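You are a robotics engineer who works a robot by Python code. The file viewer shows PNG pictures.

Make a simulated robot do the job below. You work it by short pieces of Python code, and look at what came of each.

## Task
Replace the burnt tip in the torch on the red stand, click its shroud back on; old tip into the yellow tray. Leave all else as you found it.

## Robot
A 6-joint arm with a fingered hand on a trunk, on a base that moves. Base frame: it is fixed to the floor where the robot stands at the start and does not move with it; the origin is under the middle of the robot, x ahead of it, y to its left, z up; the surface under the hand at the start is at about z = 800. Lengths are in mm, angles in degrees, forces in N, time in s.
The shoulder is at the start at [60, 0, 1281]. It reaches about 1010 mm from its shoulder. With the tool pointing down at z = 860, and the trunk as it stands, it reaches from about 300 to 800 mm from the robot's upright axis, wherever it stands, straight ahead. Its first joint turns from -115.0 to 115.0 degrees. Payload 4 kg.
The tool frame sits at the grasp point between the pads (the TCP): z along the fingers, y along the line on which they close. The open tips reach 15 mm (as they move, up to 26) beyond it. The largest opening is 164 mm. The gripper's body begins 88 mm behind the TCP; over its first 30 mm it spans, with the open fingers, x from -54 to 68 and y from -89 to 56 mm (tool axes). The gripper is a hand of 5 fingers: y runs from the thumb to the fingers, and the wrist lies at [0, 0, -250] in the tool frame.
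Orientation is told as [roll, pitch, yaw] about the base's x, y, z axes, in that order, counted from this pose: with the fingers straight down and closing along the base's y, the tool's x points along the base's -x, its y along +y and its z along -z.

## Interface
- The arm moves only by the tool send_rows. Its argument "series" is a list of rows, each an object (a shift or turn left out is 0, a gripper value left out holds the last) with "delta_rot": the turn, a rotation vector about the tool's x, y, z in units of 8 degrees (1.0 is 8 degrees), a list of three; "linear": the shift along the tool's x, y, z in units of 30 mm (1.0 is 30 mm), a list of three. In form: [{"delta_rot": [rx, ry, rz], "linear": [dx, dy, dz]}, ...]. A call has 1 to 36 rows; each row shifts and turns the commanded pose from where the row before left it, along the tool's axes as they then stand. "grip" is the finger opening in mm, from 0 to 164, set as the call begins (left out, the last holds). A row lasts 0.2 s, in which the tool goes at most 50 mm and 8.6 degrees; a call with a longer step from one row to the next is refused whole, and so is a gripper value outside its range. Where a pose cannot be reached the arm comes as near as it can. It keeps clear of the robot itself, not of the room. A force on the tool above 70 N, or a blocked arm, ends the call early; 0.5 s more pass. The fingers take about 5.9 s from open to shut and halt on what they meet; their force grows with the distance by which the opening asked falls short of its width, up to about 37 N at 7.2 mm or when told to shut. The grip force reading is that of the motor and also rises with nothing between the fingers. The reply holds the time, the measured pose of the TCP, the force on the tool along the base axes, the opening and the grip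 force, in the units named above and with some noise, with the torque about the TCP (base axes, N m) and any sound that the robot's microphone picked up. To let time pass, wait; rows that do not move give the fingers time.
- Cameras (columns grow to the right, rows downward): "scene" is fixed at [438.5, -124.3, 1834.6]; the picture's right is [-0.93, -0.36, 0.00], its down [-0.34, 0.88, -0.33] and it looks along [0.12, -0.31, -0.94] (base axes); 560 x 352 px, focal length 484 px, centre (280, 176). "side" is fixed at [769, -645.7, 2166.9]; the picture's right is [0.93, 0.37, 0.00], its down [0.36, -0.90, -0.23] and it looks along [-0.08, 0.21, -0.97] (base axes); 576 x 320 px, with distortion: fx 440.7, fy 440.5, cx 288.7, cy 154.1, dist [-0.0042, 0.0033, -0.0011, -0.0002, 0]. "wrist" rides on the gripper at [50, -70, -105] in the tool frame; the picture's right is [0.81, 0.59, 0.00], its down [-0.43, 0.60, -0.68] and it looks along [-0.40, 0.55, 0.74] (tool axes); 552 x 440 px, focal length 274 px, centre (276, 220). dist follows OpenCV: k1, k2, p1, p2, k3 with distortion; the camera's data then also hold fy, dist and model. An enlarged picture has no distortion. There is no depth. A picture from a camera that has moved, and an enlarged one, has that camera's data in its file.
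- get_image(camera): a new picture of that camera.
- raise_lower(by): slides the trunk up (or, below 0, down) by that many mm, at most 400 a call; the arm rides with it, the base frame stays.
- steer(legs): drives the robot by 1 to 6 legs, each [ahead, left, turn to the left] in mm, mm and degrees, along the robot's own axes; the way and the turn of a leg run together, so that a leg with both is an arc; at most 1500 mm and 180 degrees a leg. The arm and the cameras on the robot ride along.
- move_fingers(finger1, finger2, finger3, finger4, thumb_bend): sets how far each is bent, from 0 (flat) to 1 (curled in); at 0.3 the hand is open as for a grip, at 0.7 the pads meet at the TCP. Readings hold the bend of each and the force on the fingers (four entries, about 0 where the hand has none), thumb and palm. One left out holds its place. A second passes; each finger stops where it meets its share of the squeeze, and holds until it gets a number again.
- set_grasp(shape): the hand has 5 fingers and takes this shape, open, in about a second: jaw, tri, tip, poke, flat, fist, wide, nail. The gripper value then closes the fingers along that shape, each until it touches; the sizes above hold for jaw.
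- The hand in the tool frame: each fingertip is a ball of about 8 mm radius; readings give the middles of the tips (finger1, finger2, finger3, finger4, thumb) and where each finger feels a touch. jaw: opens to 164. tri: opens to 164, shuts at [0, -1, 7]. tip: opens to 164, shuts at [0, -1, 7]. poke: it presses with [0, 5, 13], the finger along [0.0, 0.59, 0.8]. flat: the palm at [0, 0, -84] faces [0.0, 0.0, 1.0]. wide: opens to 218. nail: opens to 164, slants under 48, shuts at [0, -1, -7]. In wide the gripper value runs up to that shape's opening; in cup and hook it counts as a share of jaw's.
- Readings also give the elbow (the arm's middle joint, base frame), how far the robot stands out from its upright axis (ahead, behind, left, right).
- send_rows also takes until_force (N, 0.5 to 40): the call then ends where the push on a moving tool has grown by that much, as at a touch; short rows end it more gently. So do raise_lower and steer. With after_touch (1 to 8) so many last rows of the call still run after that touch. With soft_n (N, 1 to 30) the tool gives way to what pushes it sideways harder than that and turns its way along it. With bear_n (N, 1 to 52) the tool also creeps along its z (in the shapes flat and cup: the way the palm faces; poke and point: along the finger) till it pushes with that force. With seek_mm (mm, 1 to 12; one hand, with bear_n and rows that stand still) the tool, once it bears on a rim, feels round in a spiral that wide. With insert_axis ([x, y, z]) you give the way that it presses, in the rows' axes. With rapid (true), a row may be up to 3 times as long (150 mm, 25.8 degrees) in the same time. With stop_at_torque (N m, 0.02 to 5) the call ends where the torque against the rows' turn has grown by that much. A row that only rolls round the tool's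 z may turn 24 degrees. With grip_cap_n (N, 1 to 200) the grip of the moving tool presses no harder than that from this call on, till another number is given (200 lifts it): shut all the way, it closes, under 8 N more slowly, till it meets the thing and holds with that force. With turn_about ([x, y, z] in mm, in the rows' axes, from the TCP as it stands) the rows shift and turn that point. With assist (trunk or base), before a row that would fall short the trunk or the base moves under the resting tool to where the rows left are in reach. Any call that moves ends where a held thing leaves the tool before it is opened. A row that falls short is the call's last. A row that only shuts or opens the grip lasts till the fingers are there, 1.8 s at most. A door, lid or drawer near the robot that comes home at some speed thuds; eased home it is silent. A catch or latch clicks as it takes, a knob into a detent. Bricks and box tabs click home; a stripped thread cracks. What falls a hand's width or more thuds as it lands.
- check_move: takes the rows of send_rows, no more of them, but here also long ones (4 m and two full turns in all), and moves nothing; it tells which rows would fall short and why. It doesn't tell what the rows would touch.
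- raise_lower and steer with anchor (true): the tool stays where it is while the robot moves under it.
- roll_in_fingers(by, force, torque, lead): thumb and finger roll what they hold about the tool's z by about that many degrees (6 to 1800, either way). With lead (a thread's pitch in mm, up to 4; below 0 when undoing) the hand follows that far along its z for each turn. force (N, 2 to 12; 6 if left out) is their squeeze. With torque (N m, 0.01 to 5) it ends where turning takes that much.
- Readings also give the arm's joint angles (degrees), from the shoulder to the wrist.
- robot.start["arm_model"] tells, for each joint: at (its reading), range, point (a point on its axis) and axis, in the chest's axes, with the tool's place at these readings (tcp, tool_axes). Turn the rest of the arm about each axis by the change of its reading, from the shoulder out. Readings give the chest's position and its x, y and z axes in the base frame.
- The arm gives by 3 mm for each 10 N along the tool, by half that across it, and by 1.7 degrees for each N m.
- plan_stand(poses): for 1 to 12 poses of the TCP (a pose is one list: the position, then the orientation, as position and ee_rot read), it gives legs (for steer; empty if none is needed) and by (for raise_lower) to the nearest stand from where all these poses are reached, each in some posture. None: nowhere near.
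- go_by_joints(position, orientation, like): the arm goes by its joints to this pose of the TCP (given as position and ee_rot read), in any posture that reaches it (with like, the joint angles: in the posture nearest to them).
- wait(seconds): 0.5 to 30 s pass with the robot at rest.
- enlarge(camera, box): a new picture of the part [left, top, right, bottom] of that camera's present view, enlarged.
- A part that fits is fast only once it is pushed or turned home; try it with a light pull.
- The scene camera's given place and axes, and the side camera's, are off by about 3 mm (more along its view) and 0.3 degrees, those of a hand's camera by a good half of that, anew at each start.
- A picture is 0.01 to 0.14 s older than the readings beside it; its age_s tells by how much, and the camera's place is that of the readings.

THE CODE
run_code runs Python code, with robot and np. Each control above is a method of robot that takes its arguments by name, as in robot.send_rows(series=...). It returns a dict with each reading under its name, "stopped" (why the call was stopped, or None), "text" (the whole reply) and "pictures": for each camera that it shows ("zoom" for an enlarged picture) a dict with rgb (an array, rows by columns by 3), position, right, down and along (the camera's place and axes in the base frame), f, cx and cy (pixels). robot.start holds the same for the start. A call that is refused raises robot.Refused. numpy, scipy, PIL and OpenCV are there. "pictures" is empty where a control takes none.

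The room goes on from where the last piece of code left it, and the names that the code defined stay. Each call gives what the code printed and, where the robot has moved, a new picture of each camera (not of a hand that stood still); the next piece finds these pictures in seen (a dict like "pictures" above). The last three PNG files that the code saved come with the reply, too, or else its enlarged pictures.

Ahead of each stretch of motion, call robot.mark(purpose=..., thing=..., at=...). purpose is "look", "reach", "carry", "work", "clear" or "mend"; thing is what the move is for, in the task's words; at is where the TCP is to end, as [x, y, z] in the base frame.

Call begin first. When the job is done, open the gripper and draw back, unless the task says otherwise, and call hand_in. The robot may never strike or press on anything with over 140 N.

Request:
begin()

```text
The code runs in /workdir/runs/start0.
clock: 0.0
position: [410.0, -322.4, 1222.8]
ee_rot: [0.0, -0.1, 0.0]
contact_force: [-0.3, 0.1, -1.0]
wrist_torque: [0.06, -0.04, 0.0]
gripper_width: 164.2
grip_force: 0.0
shape: jaw
bend: [0.3, 0.3, 0.3, 0.3, 0.3]
finger forces: [0.0, 0.1, 0.0, 0.0, 0.1, 0.1]
fingertips: [[84.9, -28.7, 6.9], [53.3, 72.6, 6.5], [-52.7, 73.6, 7.0], [-85.1, -27.8, 6.7], [0.0, -89.6, 7.0]]
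joint angles: [42.7, 9.7, 0.0, 107.3, 0.0, 63.0, -132.7]
elbow: [131.9, -67.1, 1617.1]
trunk travel left (down, up): [-809.0, 181.0]
robot x, y, heading: [-1.6, 2.8, 0.1]
stands out: [507.0, 308.0, 308.0, 422.0]
chest position: [0.8, -0.2, 1280.7]
chest axes: [[1.0, 0.0, -0.0007], [0.0, 1.0, 0.0002], [0.0007, -0.0002, 1.0]]
at 0 s; pictures: scene, wrist, side
```

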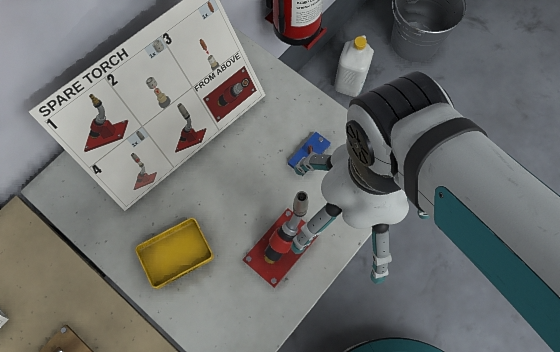

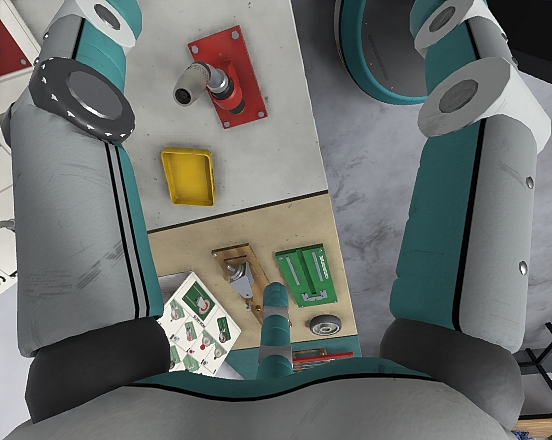

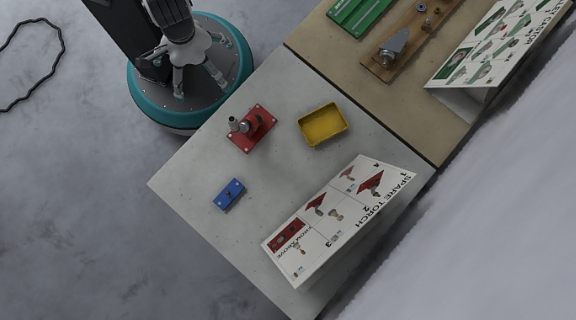

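```python
from PIL import Image
import json
def save(p,name,scale=1):
    im=Image.fromarray(np.asarray(p['rgb']).astype(np.uint8))
    if scale!=1: im=im.resize((int(im.width*scale),int(im.height*scale)),Image.LANCZOS)
    im.save(name)
print(robot.start.keys())
print(robot.start['arm_model'])
r=robot.enlarge(camera='scene',box=[20,0,280,215])
print(r.keys(), r['pictures'].keys()); print({k:v for k,v in r['pictures']['zoom'].items() if k!='rgb'}, r['pictures']['zoom']['rgb'].shape)
save(r['pictures']['zoom'],'a.png')
r=robot.enlarge(camera='scene',box=[235,180,335,290]);save(r['pictures']['zoom'],'b.png')
r=robot.enlarge(camera='side',box=[195,90,300,225]);save(r['pictures']['zoom'],'c.png')
```

```text
dict_keys(['stopped', 'text', 'clock', 'position', 'ee_rot', 'contact_force', 'wrist_torque', 'gripper_width', 'grip_force', 'shape', 'bend', 'finger forces', 'fingertips', 'joint angles', 'elbow', 'trunk travel left (down, up)', 'robot x, y, heading', 'stands out', 'chest position', 'chest axes', 'pictures', 'arm_model'])
{'at': [42.72, 9.73, 0.0, 107.31, -0.01, 62.96, -132.72], 'range': [[-112.0, 112.0], [-18.0, 155.0], [0.0, 0.0], [2.0, 147.0], [-164.0, 164.0], [-81.0, 81.0], [-172.0, 172.0]], 'point': [[59.1, 0.2, -99.6], [59.0, 0.2, 0.4], [72.1, -11.9, 104.7], [130.8, -66.2, 341.5], [228.5, -156.4, 317.5], [408.4, -322.5, 192.7], [408.5, -322.5, 122.7]], 'axis': [[0.0007, -0.0002, -1.0], [0.6784, 0.7346, 0.0004], [0.0, 0.0, 0.0], [0.6784, 0.7346, 0.0004], [0.6547, -0.6044, -0.454], [0.6784, 0.7347, 0.0003], [0.0007, -0.0003, -1.0]], 'slides': [False, False, False, False, False, False, False], 'tcp': [408.6, -322.6, -57.3], 'tool_axes': [[-1.0, 0.0, -0.0007], [0.0, 1.0, -0.0003], [0.0007, -0.0003, -1.0]]}
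dict_keys(['stopped', 'text', '1.64 times; it has an f, cx and cy of its own', 'pictures']) dict_keys(['zoom'])
{'position': array([ 438.5, -124.3, 1834.6]), 'right': array([-0.9321, -0.3621,  0.    ]), 'down': array([-0.3412,  0.8784, -0.3346]), 'along': array([ 0.1212, -0.3119, -0.9424]), 'f': 791.7, 'cx': 458.4, 'cy': 288.1, 'age_s': 0.114} (352, 560, 3)
at 0 s; pictures: a.png, b.png, c.png
```

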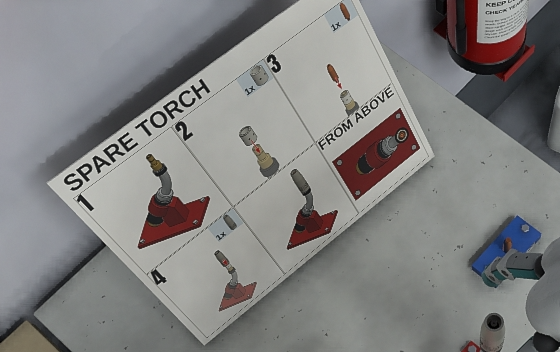

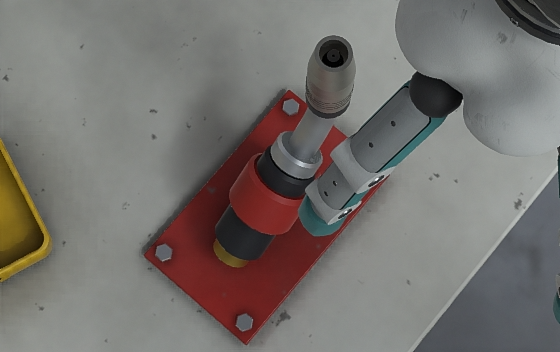

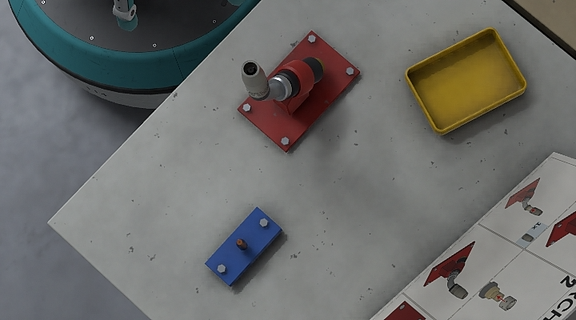

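```python
def zoom(cam,box,name=None,scale=2):
    r=robot.enlarge(camera=cam,box=box); p=r['pictures']['zoom']
    if name: save(p,name,scale)
    return p
zoom('scene',[115,30,205,125],'a.png')
zoom('scene',[170,0,265,125],'b.png')
zoom('scene',[60,85,215,205],'c.png')
```

```text
at 0 s; pictures: a.png, b.png, c.png
```

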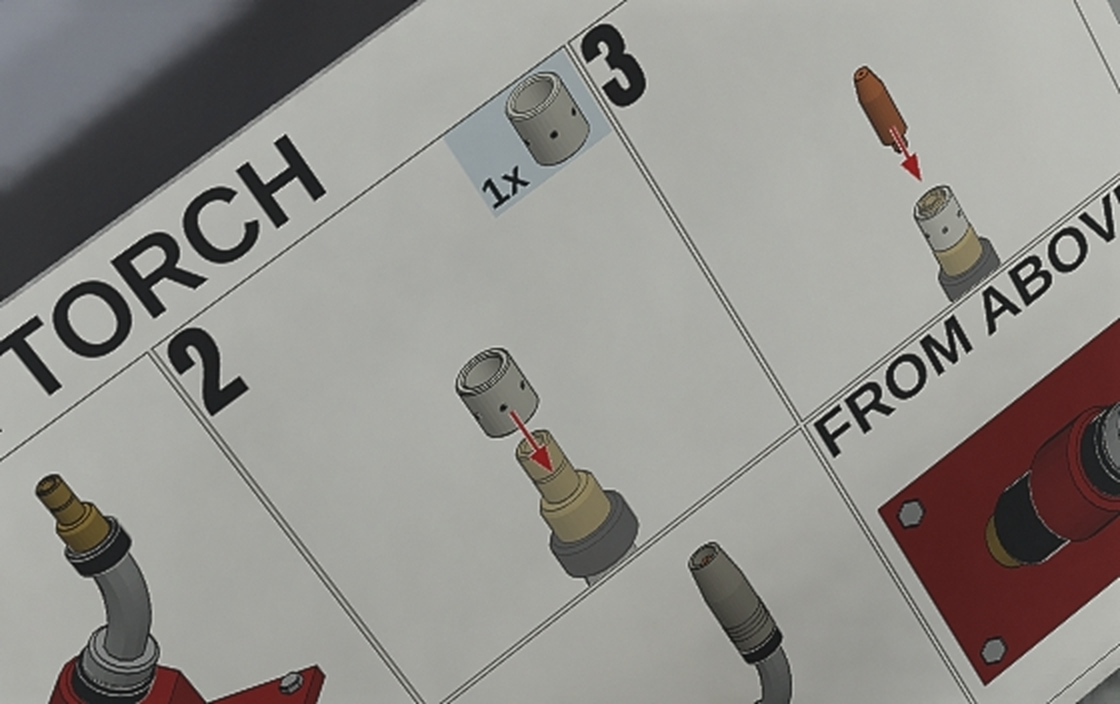

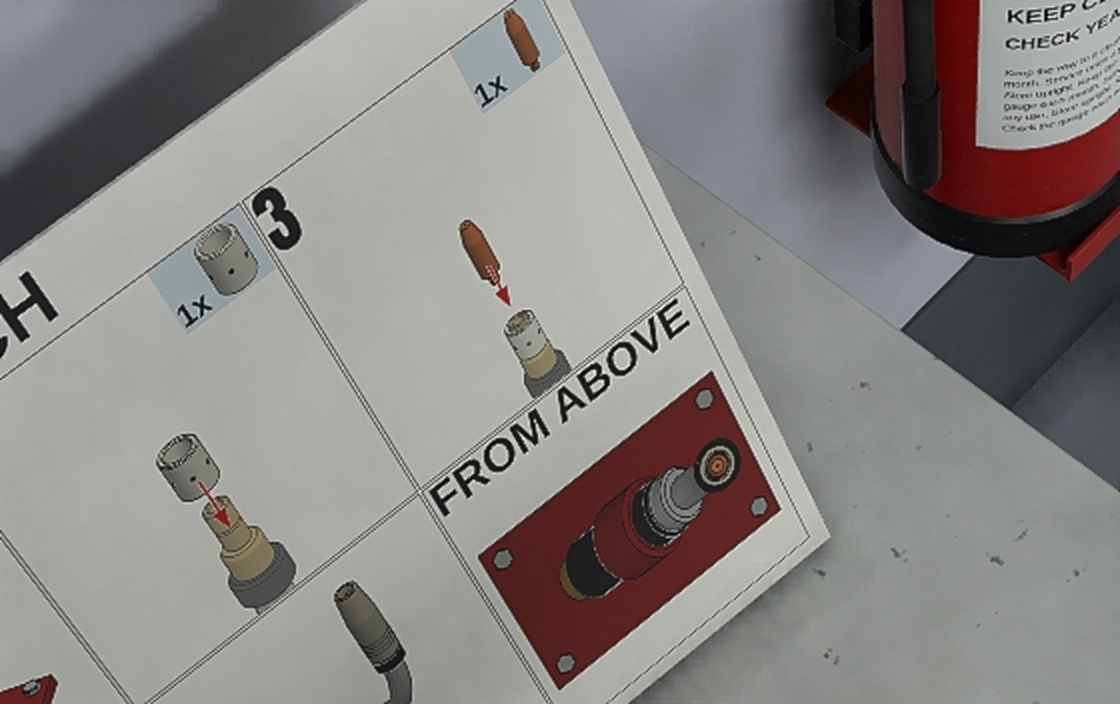

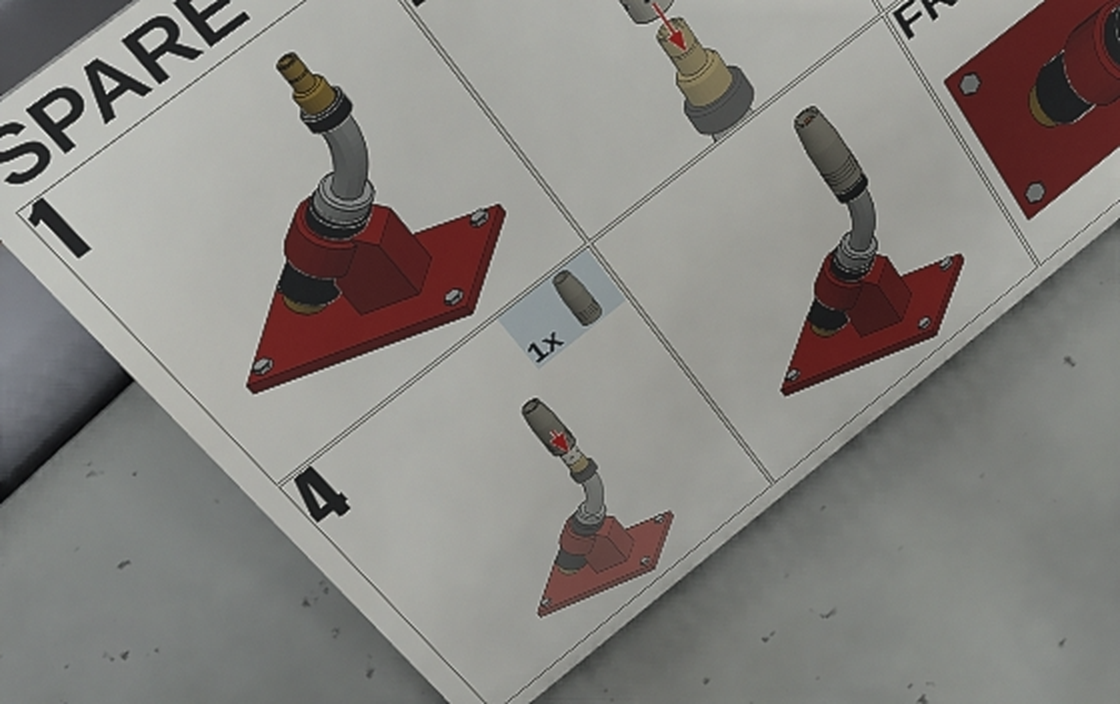

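```python
Z1=zoom('side',[203,168,257,222],'a.png')
Z2=zoom('side',[222,100,282,156],'b.png')
Z3=zoom('wrist',[160,20,280,135],'c.png')
for z in (Z1,Z2,Z3): print({k:v for k,v in z.items() if k!='rgb'})
```

```text
{'position': array([ 769. , -645.7, 2166.9]), 'right': array([0.929, 0.37 , 0.   ]), 'down': array([ 0.3604, -0.9049, -0.2263]), 'along': array([-0.0837,  0.2102, -0.9741]), 'f': 2608.5, 'cx': 635.3, 'cy': -82.3, 'age_s': 0.053}
{'position': array([ 769. , -645.7, 2166.9]), 'right': array([0.929, 0.37 , 0.   ]), 'down': array([ 0.3604, -0.9049, -0.2263]), 'along': array([-0.0837,  0.2102, -0.9741]), 'f': 2518.2, 'cx': 497.7, 'cy': 308.9, 'age_s': 0.053}
{'position': array([ 360.2, -392. , 1326.3]), 'right': array([-8.095e-01,  5.872e-01, -1.000e-04]), 'down': array([0.4322, 0.596 , 0.6768]), 'along': array([ 0.3974,  0.5478, -0.7362]), 'f': 1046.3, 'cx': 490.3, 'cy': 765.2, 'age_s': 0.026}
at 0 s; pictures: a.png, b.png, c.png
```

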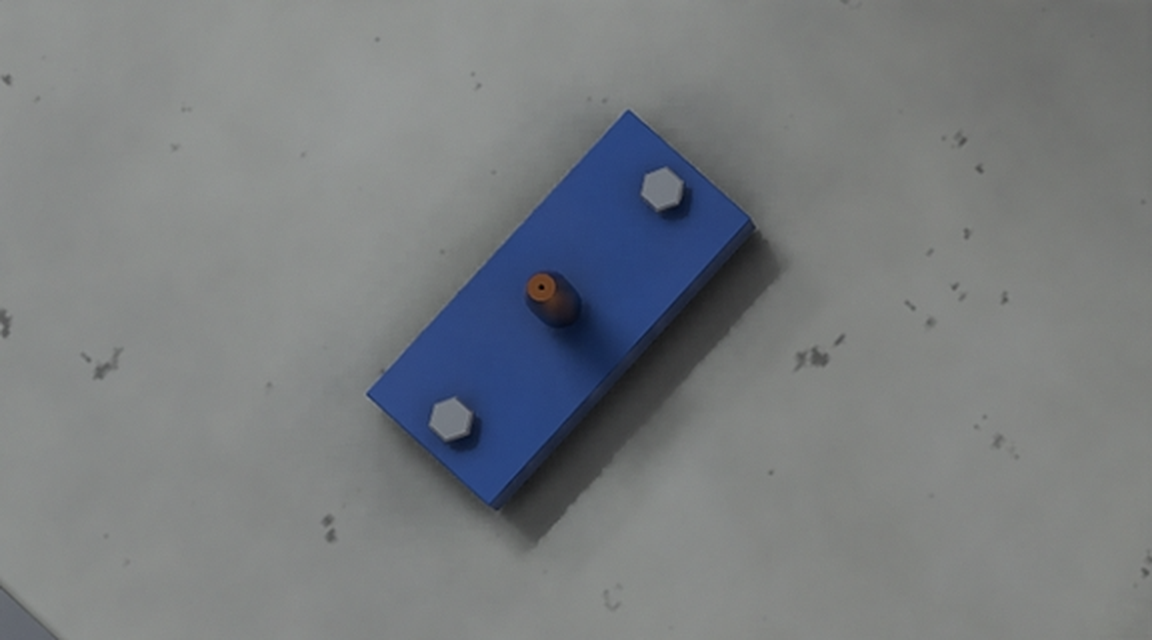

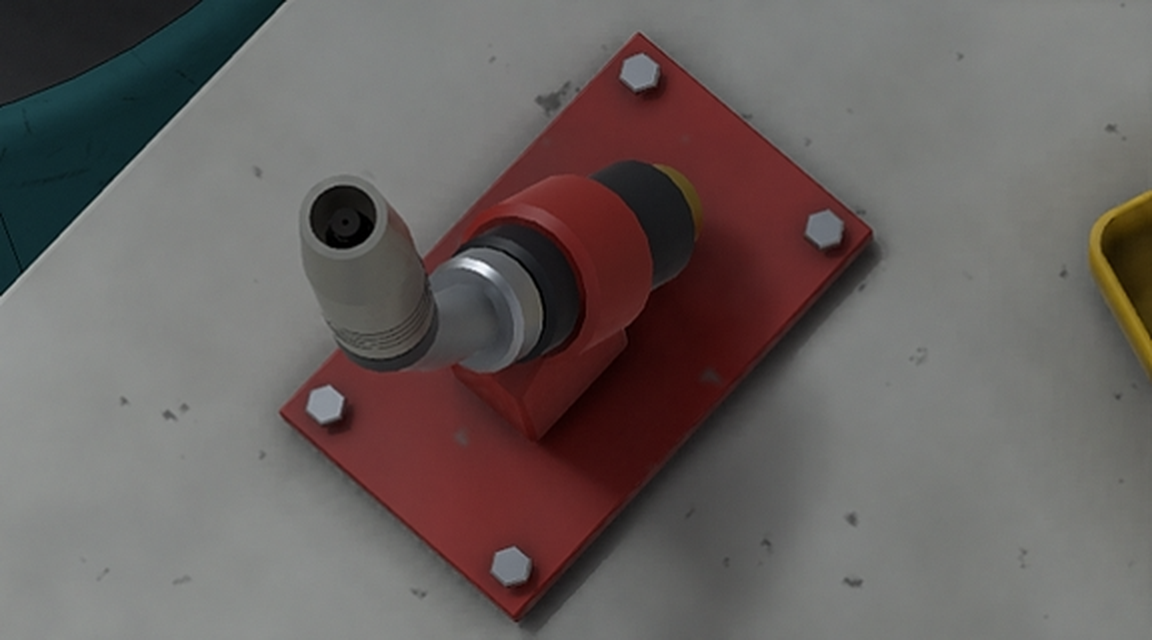

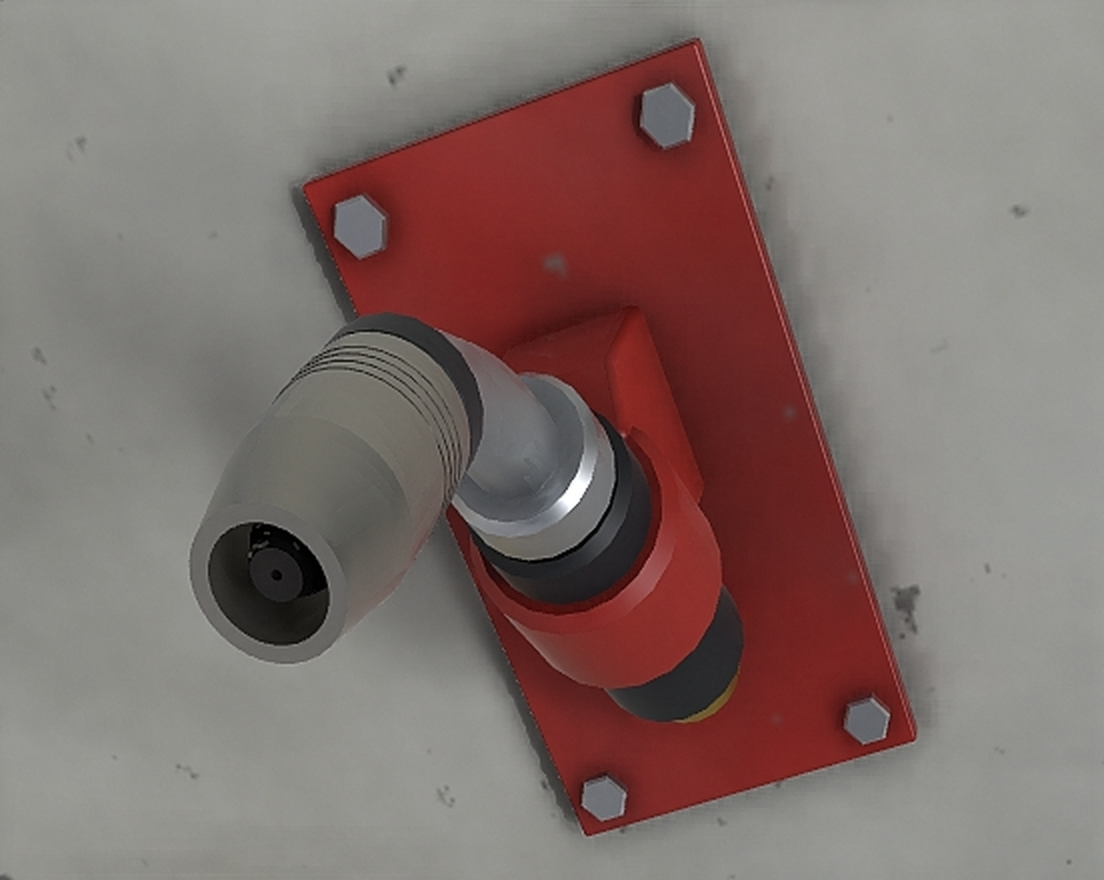

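```python
Z4=zoom('scene',[240,190,325,290],'a.png')
Z5=zoom('scene',[275,183,325,241],'b.png')
Z6=zoom('scene',[280,125,335,183],'c.png')
for z in (Z4,Z5,Z6): print({k:v for k,v in z.items() if k!='rgb'})
def ray(p,u,v,s=2):
    u=(u+0.5)/s-0.5; v=(v+0.5)/s-0.5
    d=np.array(p['along'])+np.array(p['right'])*(u-p['cx'])/p['f']+np.array(p['down'])*(v-p['cy'])/p.get('fy',p['f'])
    return np.array(p['position'],float), d/np.linalg.norm(d)
def tri(*rs):
    A=np.zeros((3,3));b=np.zeros(3)
    for o,d in rs:
        M=np.eye(3)-np.outer(d,d);A+=M;b+=M@o
    x=np.linalg.solve(A,b)
    return x.round(1),[round(float(np.linalg.norm(np.cross(x-o,d))),1) for o,d in rs]
def onz(r,z):
    o,d=r; return (o+d*(z-o[2])/d[2]).round(1)
def proj(p,X,s=2):
    d=np.array(X,float)-p['position']; z=d@p['along']
    u=p['cx']+p['f']*(d@p['right'])/z; v=p['cy']+p.get('fy',p['f'])*(d@p['down'])/z
    return np.array([(u+0.5)*s-0.5,(v+0.5)*s-0.5]).T
print(tri(ray(Z2,343,216),ray(Z3,268,583)))
print(tri(ray(Z2,326,404),ray(Z3,667,116)))
print(tri(ray(Z2,511,565),ray(Z3,360,226)))
print(tri(ray(Z2,825,229),ray(Z3,603,798)))
print(tri(ray(Z2,640,73),ray(Z3,867,720)))
```

```text
{'position': array([ 438.5, -124.3, 1834.6]), 'right': array([-0.9321, -0.3621,  0.    ]), 'down': array([-0.3412,  0.8784, -0.3346]), 'along': array([ 0.1212, -0.3119, -0.9424]), 'f': 1702.1, 'cx': 271.2, 'cy': -49.3, 'age_s': 0.114}
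{'position': array([ 438.5, -124.3, 1834.6]), 'right': array([-0.9321, -0.3621,  0.    ]), 'down': array([-0.3412,  0.8784, -0.3346]), 'along': array([ 0.1212, -0.3119, -0.9424]), 'f': 2934.7, 'cx': 158.6, 'cy': -42.5, 'age_s': 0.114}
{'position': array([ 438.5, -124.3, 1834.6]), 'right': array([-0.9321, -0.3621,  0.    ]), 'down': array([-0.3412,  0.8784, -0.3346]), 'along': array([ 0.1212, -0.3119, -0.9424]), 'f': 2934.7, 'cx': 113.1, 'cy': 309.5, 'age_s': 0.114}
(array([ 493.3, -369.4, 1036.3]), [1.0, 1.0])
(array([ 457.2, -367.1,  816.9]), [0.7, 0.7])
(array([ 522.7, -390.4,  816. ]), [0.8, 0.8])
(array([ 566.7, -268.4,  814.5]), [1.0, 1.0])
(array([ 500.8, -245. ,  814.5]), [0.9, 0.9])
at 0 s; pictures: a.png, b.png, c.png
```

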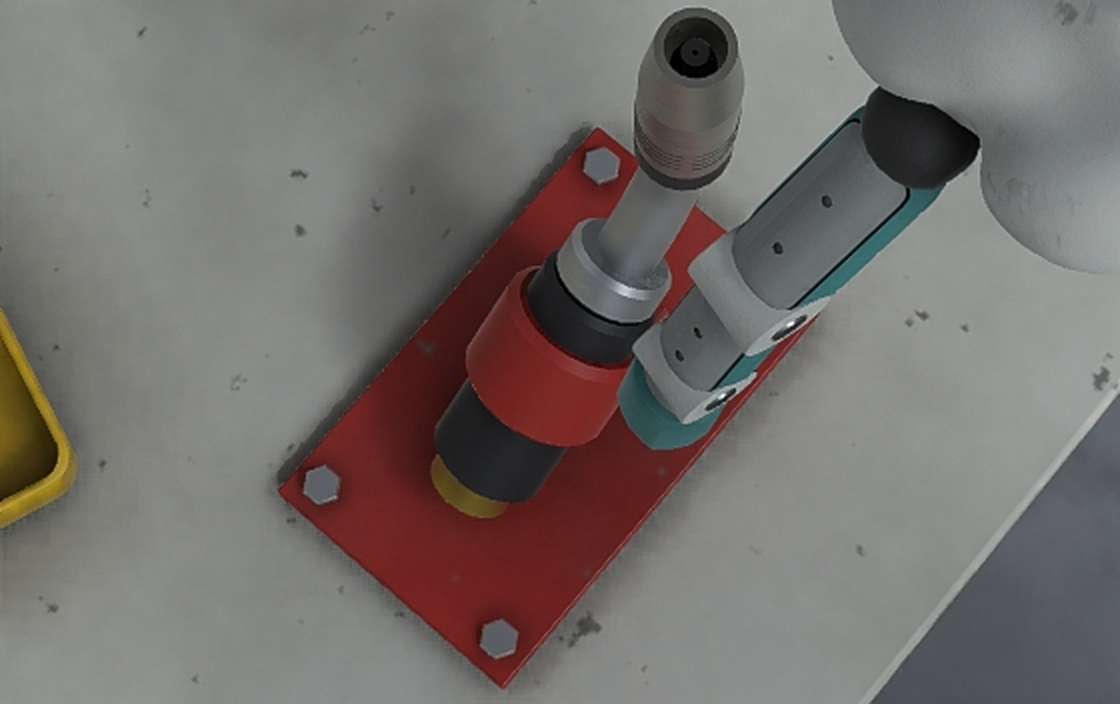

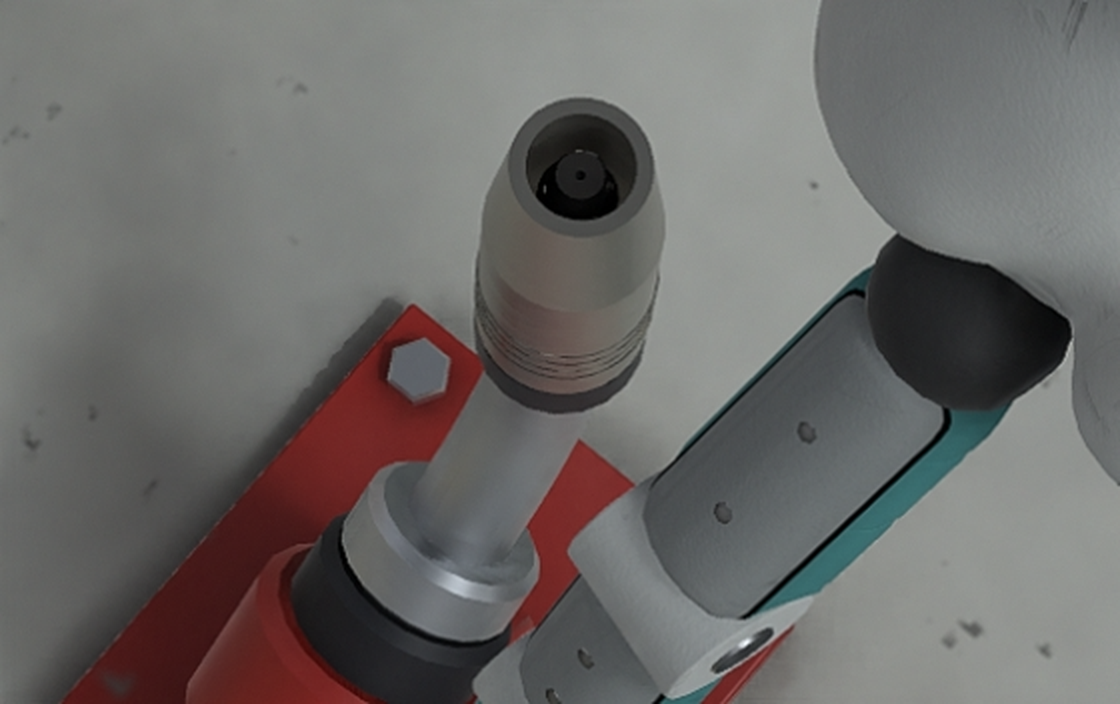

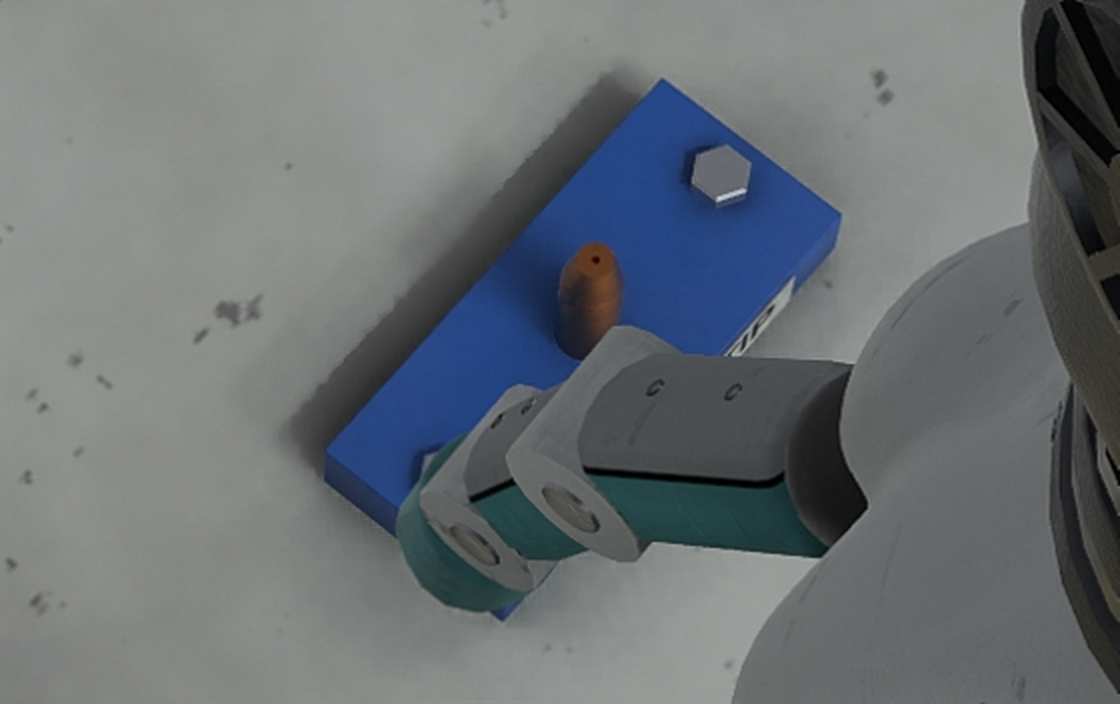

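```python
print('shroud top',tri(ray(Z2,343,216),ray(Z3,268,583),ray(Z5,581,167)))
print('old tip',tri(ray(Z2,346,221),ray(Z3,276,574),ray(Z5,580,175)))
print('b2',tri(ray(Z2,511,565),ray(Z3,360,226),ray(Z5,419,369)))
print('b3',tri(ray(Z2,825,229),ray(Z3,603,798),ray(Z4,322,484)))
print('b4',tri(ray(Z2,640,73),ray(Z3,867,720),ray(Z4,499,637)))
print('new tip',tri(ray(Z1,541.5,287),ray(Z6,596,260)))
print('blue bolt',tri(ray(Z1,451,418),ray(Z6,721,172)))
print('blue c',tri(ray(Z1,367,395),ray(Z6,841,213)),tri(ray(Z1,492,505),ray(Z6,662,78)),tri(ray(Z1,751,219),ray(Z6,326,450)))
from PIL import ImageDraw
def overlay(p,circles,name,s=2):
    im=Image.fromarray(np.asarray(p['rgb']).astype(np.uint8)); im=im.resize((int(im.width*s),int(im.height*s)),Image.LANCZOS)
    d=ImageDraw.Draw(im)
    for c,r in circles:
        t=np.linspace(0,2*np.pi,60)
        P=np.array(c)+r*np.stack([np.cos(t),np.sin(t),0*t],1)
        uv=proj(p,P,s)
        for q in uv: d.ellipse([q[0]-1,q[1]-1,q[0]+1,q[1]+1],fill=(0,255,0))
    im.save(name)
for p,uv,n in ((Z2,(343,216),'a.png'),(Z3,(268,583),'b.png'),(Z5,(581,167),'c.png')):
    c=onz(ray(p,*uv),1036); print(c)
    overlay(p,[(c,10.2),(c-[0,0,28],13.5),(c-[0,0,70],13.5),(c-[0,0,80],13.5)],n)
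```

```text
shroud top (array([ 493.2, -368.5, 1034.2]), [0.7, 1.8, 1.2])
old tip (array([ 493.3, -368.4, 1030.2]), [0.7, 1.8, 1.2])
b2 (array([ 522.5, -389.6,  812.9]), [0.5, 1.8, 1.4])
b3 (array([ 566.3, -267. ,  811.2]), [0.5, 2.3, 1.9])
b4 (array([ 500.1, -243.7,  811.2]), [0.6, 2.0, 1.7])
new tip (array([ 527.4, -539.3,  850.1]), [0.2, 0.2])
blue bolt (array([ 514.1, -576.8,  821.5]), [0.3, 0.3])
blue c (array([ 490.6, -579.2,  816.7]), [0.3, 0.3]) (array([ 531.8, -593.3,  816.3]), [0.1, 0.1]) (array([ 564.5, -499.8,  814.7]), [0.1, 0.1])
[ 493.5 -368.3 1036. ]
[ 493.1 -370.4 1036. ]
[ 492.6 -366.8 1036. ]
at 0 s; pictures: a.png, b.png, c.png
```

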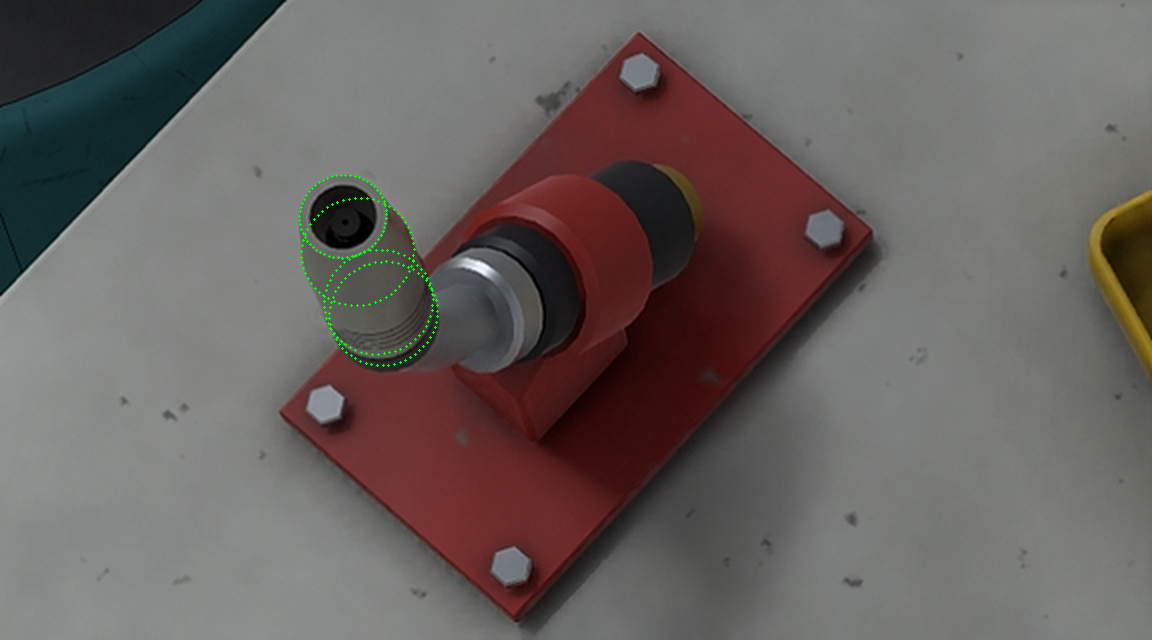

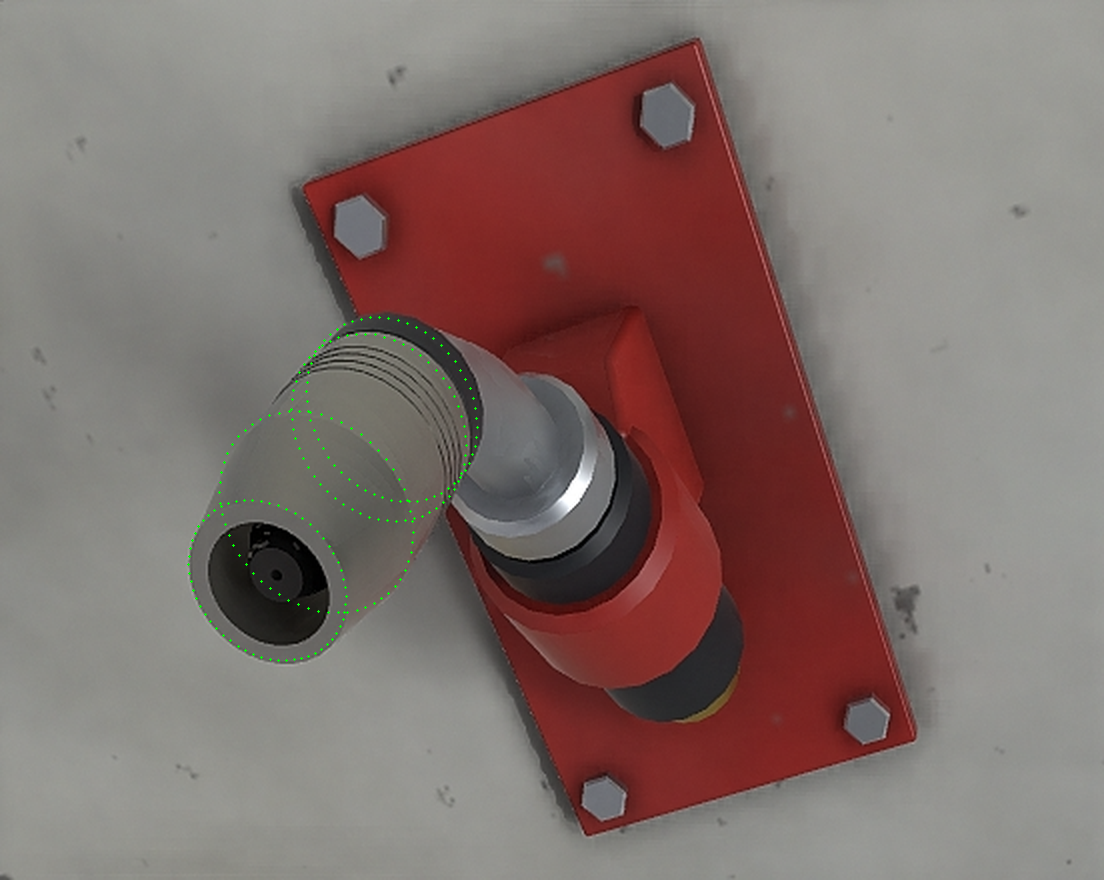

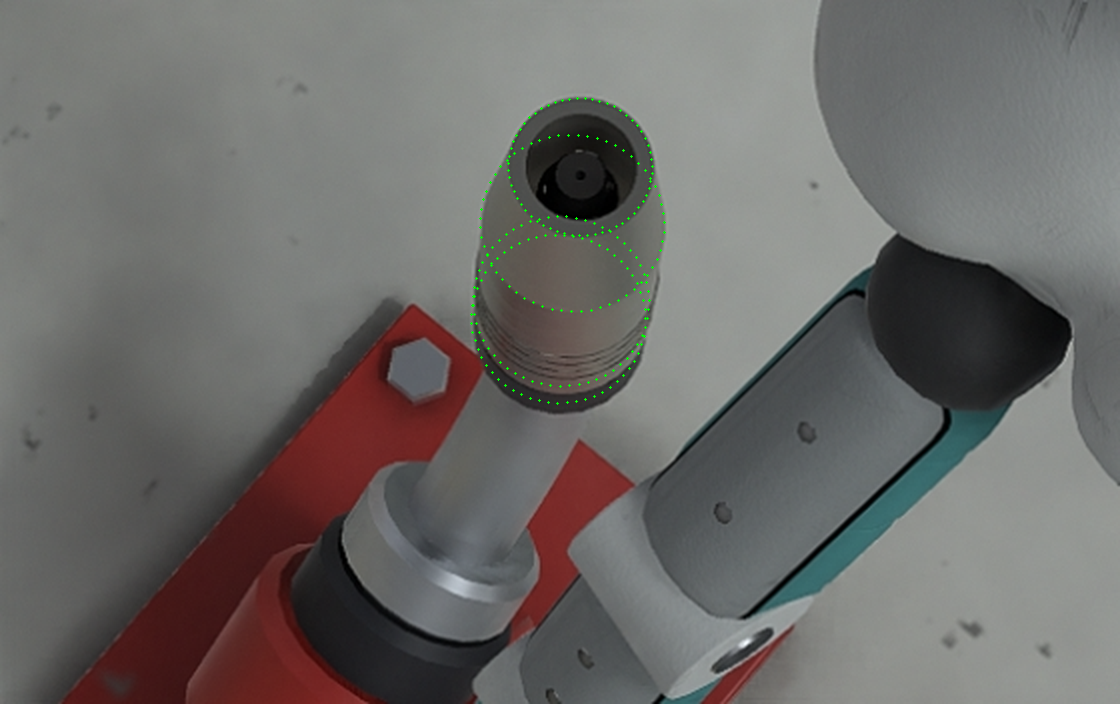

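```python
Z7=zoom('scene',[125,205,225,300],'a.png')
Z8=zoom('side',[285,92,360,156],'b.png')
S0=robot.start['pictures']
sc,sd=S0['scene'],S0['side']
for n,a,b in (('board bl',(125,210),(359,154)),('board br',(265,95),(261,243)),('board tl',(29,111),(417,174))):
    print(n,tri(ray(sc,*a,s=1),ray(sd,*b,s=1)))
print('board tr',onz(ray(sd,296,288,s=1),1050))
print('table corners',onz(ray(sd,147,184,s=1),800),onz(ray(sd,284,45,s=1),800),onz(ray(sd,437,170,s=1),800))
from scipy.spatial.transform import Rotation as Rot, Slerp
R0=np.diag([-1.,1,-1])
def Rof(e): return Rot.from_euler('xyz',e,degrees=True).as_matrix()@R0
last=robot.start
def show(r,full=False):
    global last
    last=r
    if full: print(r['text']); return
    print({k:r.get(k) for k in ('stopped','clock','position','ee_rot','contact_force','wrist_torque','gripper_width','grip_force')})
def rows_from(poses,p0,Rc):
    rows=[];p=np.array(p0,float)
    for q,Rn in poses:
        rows.append({'linear':(Rc.T@(np.array(q)-p)/30).tolist(),'delta_rot':(Rot.from_matrix(Rc.T@Rn).as_rotvec(degrees=True)/8).tolist()})
        p=np.array(q,float);Rc=Rn
    return rows
def path(way,e=None,step=35,n=None,p0=None,e0=None,rad=40):
    p0=np.array(last['position'] if p0 is None else p0,float); e0=last['ee_rot'] if e0 is None else e0
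    Ra=Rof(e0);Rb=Ra if e is None else Rof(e)
    W=[p0]+[np.array(w,float) for w in way]; pts=[W[0]]
    for i in range(1,len(W)-1):
        a,b,c=W[i-1:i+2]; la=np.linalg.norm(b-a);lc=np.linalg.norm(c-b); r_=min(rad,la/2,lc/2)
        A=b+(a-b)/la*r_;C=b+(c-b)/lc*r_
        pts+=[(1-t)**2*A+2*t*(1-t)*b+t*t*C for t in np.linspace(0,1,12)]
    pts.append(W[-1]);pts=np.array(pts)
    s=np.r_[0,np.cumsum(np.linalg.norm(np.diff(pts,axis=0),axis=1))]
    rv=Rot.from_matrix(Ra.T@Rb).as_rotvec(); ang=np.degrees(np.linalg.norm(rv))
    if n is None: n=int(max(2,np.ceil(1.5*s[-1]/step),np.ceil(1.5*ang/8)))
    t=np.arange(1,n+1)/n; u=3*t**2-2*t**3
    poses=[(np.array([np.interp(x*s[-1],s,pts[:,k]) for k in range(3)]),Ra@Rot.from_rotvec(rv*x).as_matrix()) for x in u]
    return rows_from(poses,p0,Ra)
print(robot.check_move(series=path([[493,-369,1140],[493,-369,1065]],[0,0,-60]))['text'])
```

```text
board bl (array([ 860. , -268. ,  804.2]), [1.1, 1.1])
board br (array([ 677.1, -639.9,  814.1]), [0.1, 0.1])
board tl (array([ 998. , -333.6, 1061.4]), [1.3, 1.3])
board tr [ 813.2 -708.6 1050. ]
table corners [ 274.5 -604.5  800. ] [496.7  -4.9 800. ] [1105.7 -225.4  800. ]
every row is in reach
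fingertips at the last pose, as now bent (base frame): [[425.0, -310.0, 1059.0], [529.0, -287.0, 1058.0], [582.0, -379.0, 1058.0], [511.0, -457.0, 1058.0], [414.0, -414.0, 1059.0]]
at 0 s; pictures: scene, wrist, side, a.png, b.png
```

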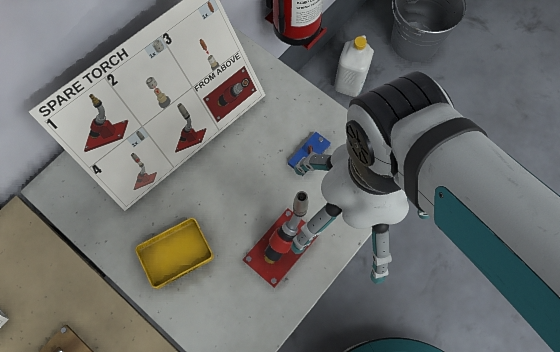

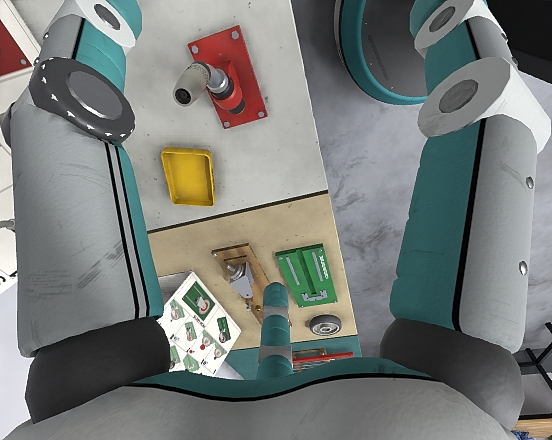

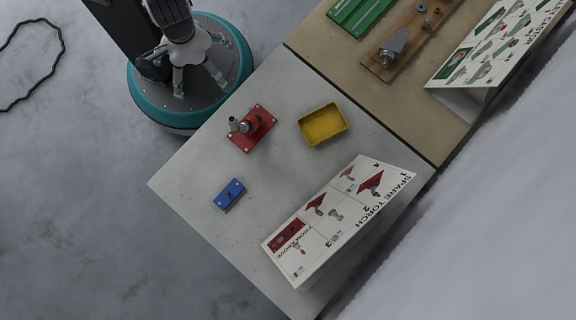

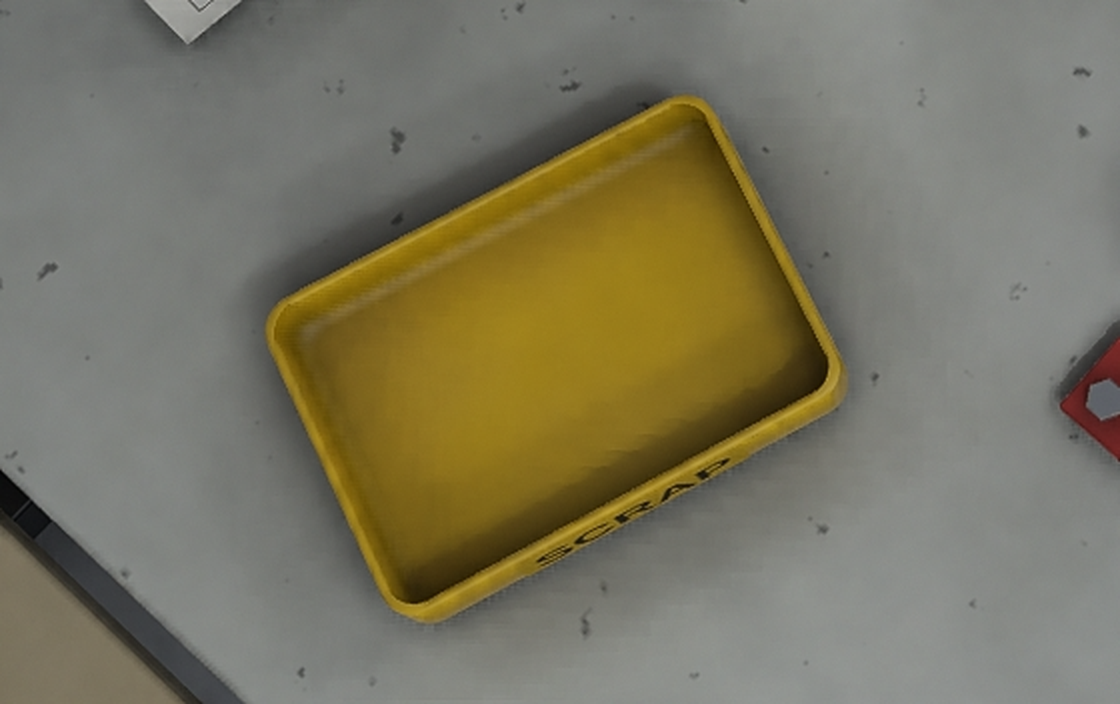

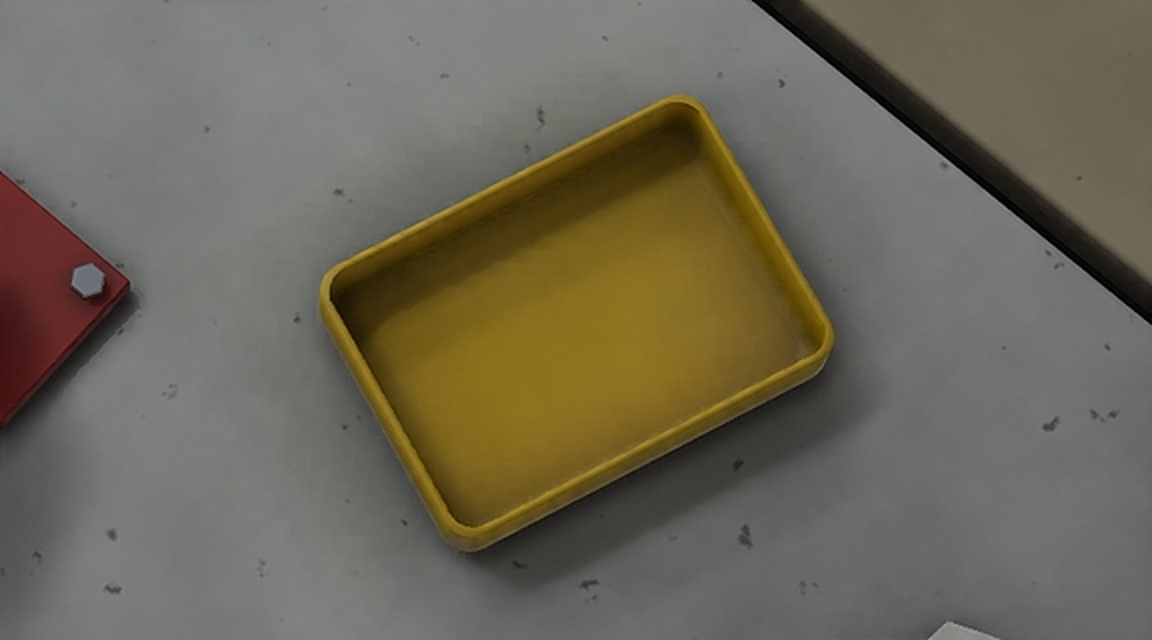

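```python
print('tray',tri(ray(Z7,553,354),ray(Z8,577,316)))
robot.mark(purpose='reach',thing='shroud',at=[493,-369,997])
r=robot.send_rows(series=path([[493,-369,1140],[493,-369,1060]],[0,0,-60],n=15),grip=66);show(r,True)
W1=zoom('wrist',[186,148,366,292],'a.png');print({k:v for k,v in W1.items() if k!='rgb'})
```

```text
tray (array([ 716.7, -220.1,  813.4]), [0.3, 0.3])
clock: 4.0
position: [493.7, -370.3, 1061.0]
ee_rot: [-0.1, 0.2, -59.7]
contact_force: [-0.2, -0.3, -0.2]
wrist_torque: [0.0, 0.0, 0.01]
gripper_width: 64.8
grip_force: 0.0
shape: jaw
bend: [0.54, 0.54, 0.54, 0.54, 0.54]
finger forces: [0.0, 0.1, 0.0, 0.0, 0.1, 0.0]
fingertips: [[37.3, -12.4, 6.6], [24.0, 33.3, 6.4], [-24.5, 33.0, 7.7], [-37.9, -11.9, 7.1], [0.0, -40.8, 7.0]]
joint angles: [40.6, 35.4, 0.0, 95.2, 0.0, 49.5, -70.9]
elbow: [239.8, -153.4, 1545.3]
joints allow a turn about the tool's z of: [240.0, -100.0]
trunk travel left (down, up): [-809.0, 181.0]
robot x, y, heading: [-1.6, 2.8, 0.1]
stands out: [572.0, 308.0, 308.0, 448.0]
chest position: [1.4, -0.9, 1281.6]
chest axes: [[1.0, 0.0, -0.0013], [0.0, 1.0, 0.0005], [0.0013, -0.0005, 1.0]]
{'position': array([ 407. , -361.1, 1165.8]), 'right': array([0.1004, 0.9949, 0.0023]), 'down': array([ 0.7345, -0.0757,  0.6744]), 'along': array([ 0.6712, -0.066 , -0.7384]), 'f': 835.6, 'cx': 276.0, 'cy': 220.0, 'age_s': 0.021}
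at 4 s; pictures: scene, wrist, side, a.png
```

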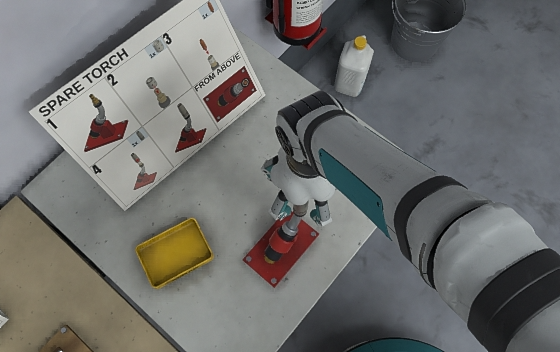

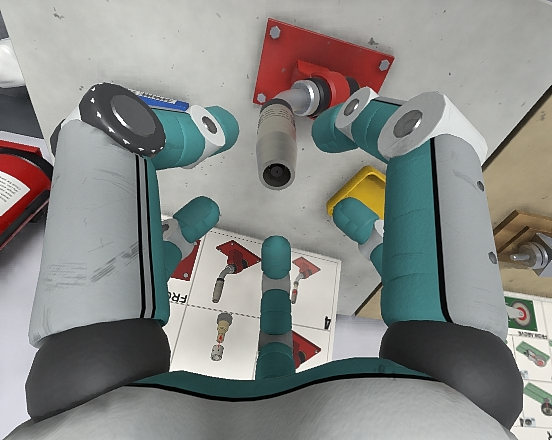

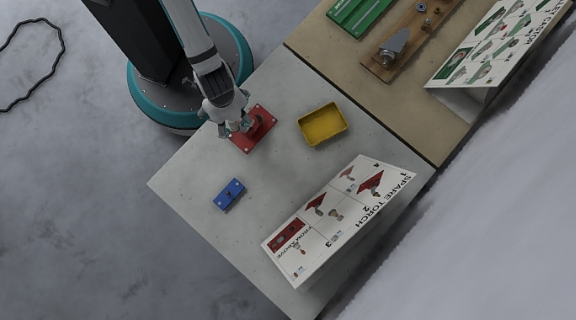

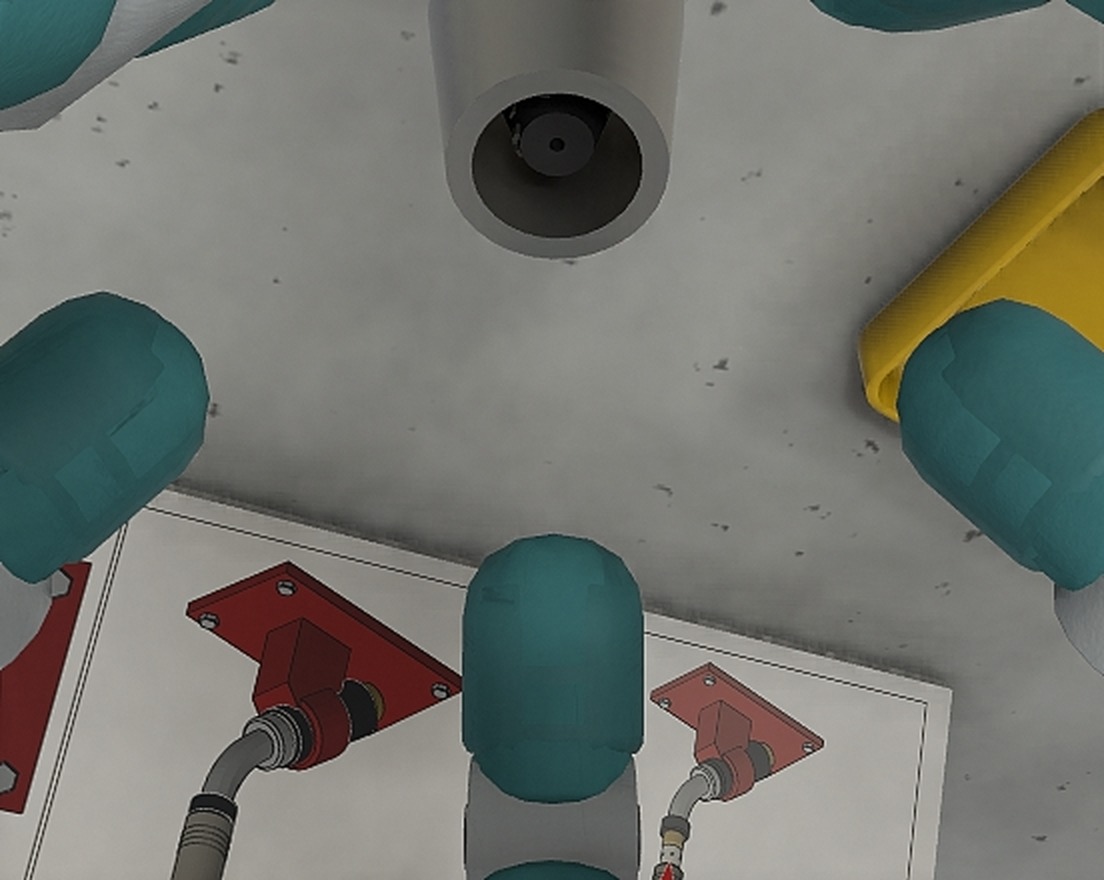

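```python
print('old tip wrist only',tri(ray(Z3,276,574),ray(W1,557,145)))
print('old tip all',tri(ray(Z2,346,221),ray(Z3,276,574),ray(Z5,580,175),ray(W1,557,145)))
print('shroud top wrist only',tri(ray(Z3,268,583),ray(W1,557,168)))
W1b=zoom('wrist',[240,10,400,138],'a.png')
W1c=zoom('wrist',[120,70,210,140],'b.png')
Z9=zoom('side',[203,168,257,222],'c.png')
print(W1b['position'],W1c['position'])
```

```text
old tip wrist only (array([ 497.6, -369.5, 1022.3]), [0.0, 0.0])
old tip all (array([ 493.2, -368.6, 1029.9]), [0.9, 1.7, 1.2, 0.5])
shroud top wrist only (array([ 497.6, -369.6, 1026.3]), [0.1, 0.1])
[ 407.  -361.1 1165.8] [ 407.  -361.1 1165.8]
at 4 s; pictures: a.png, b.png, c.png
```

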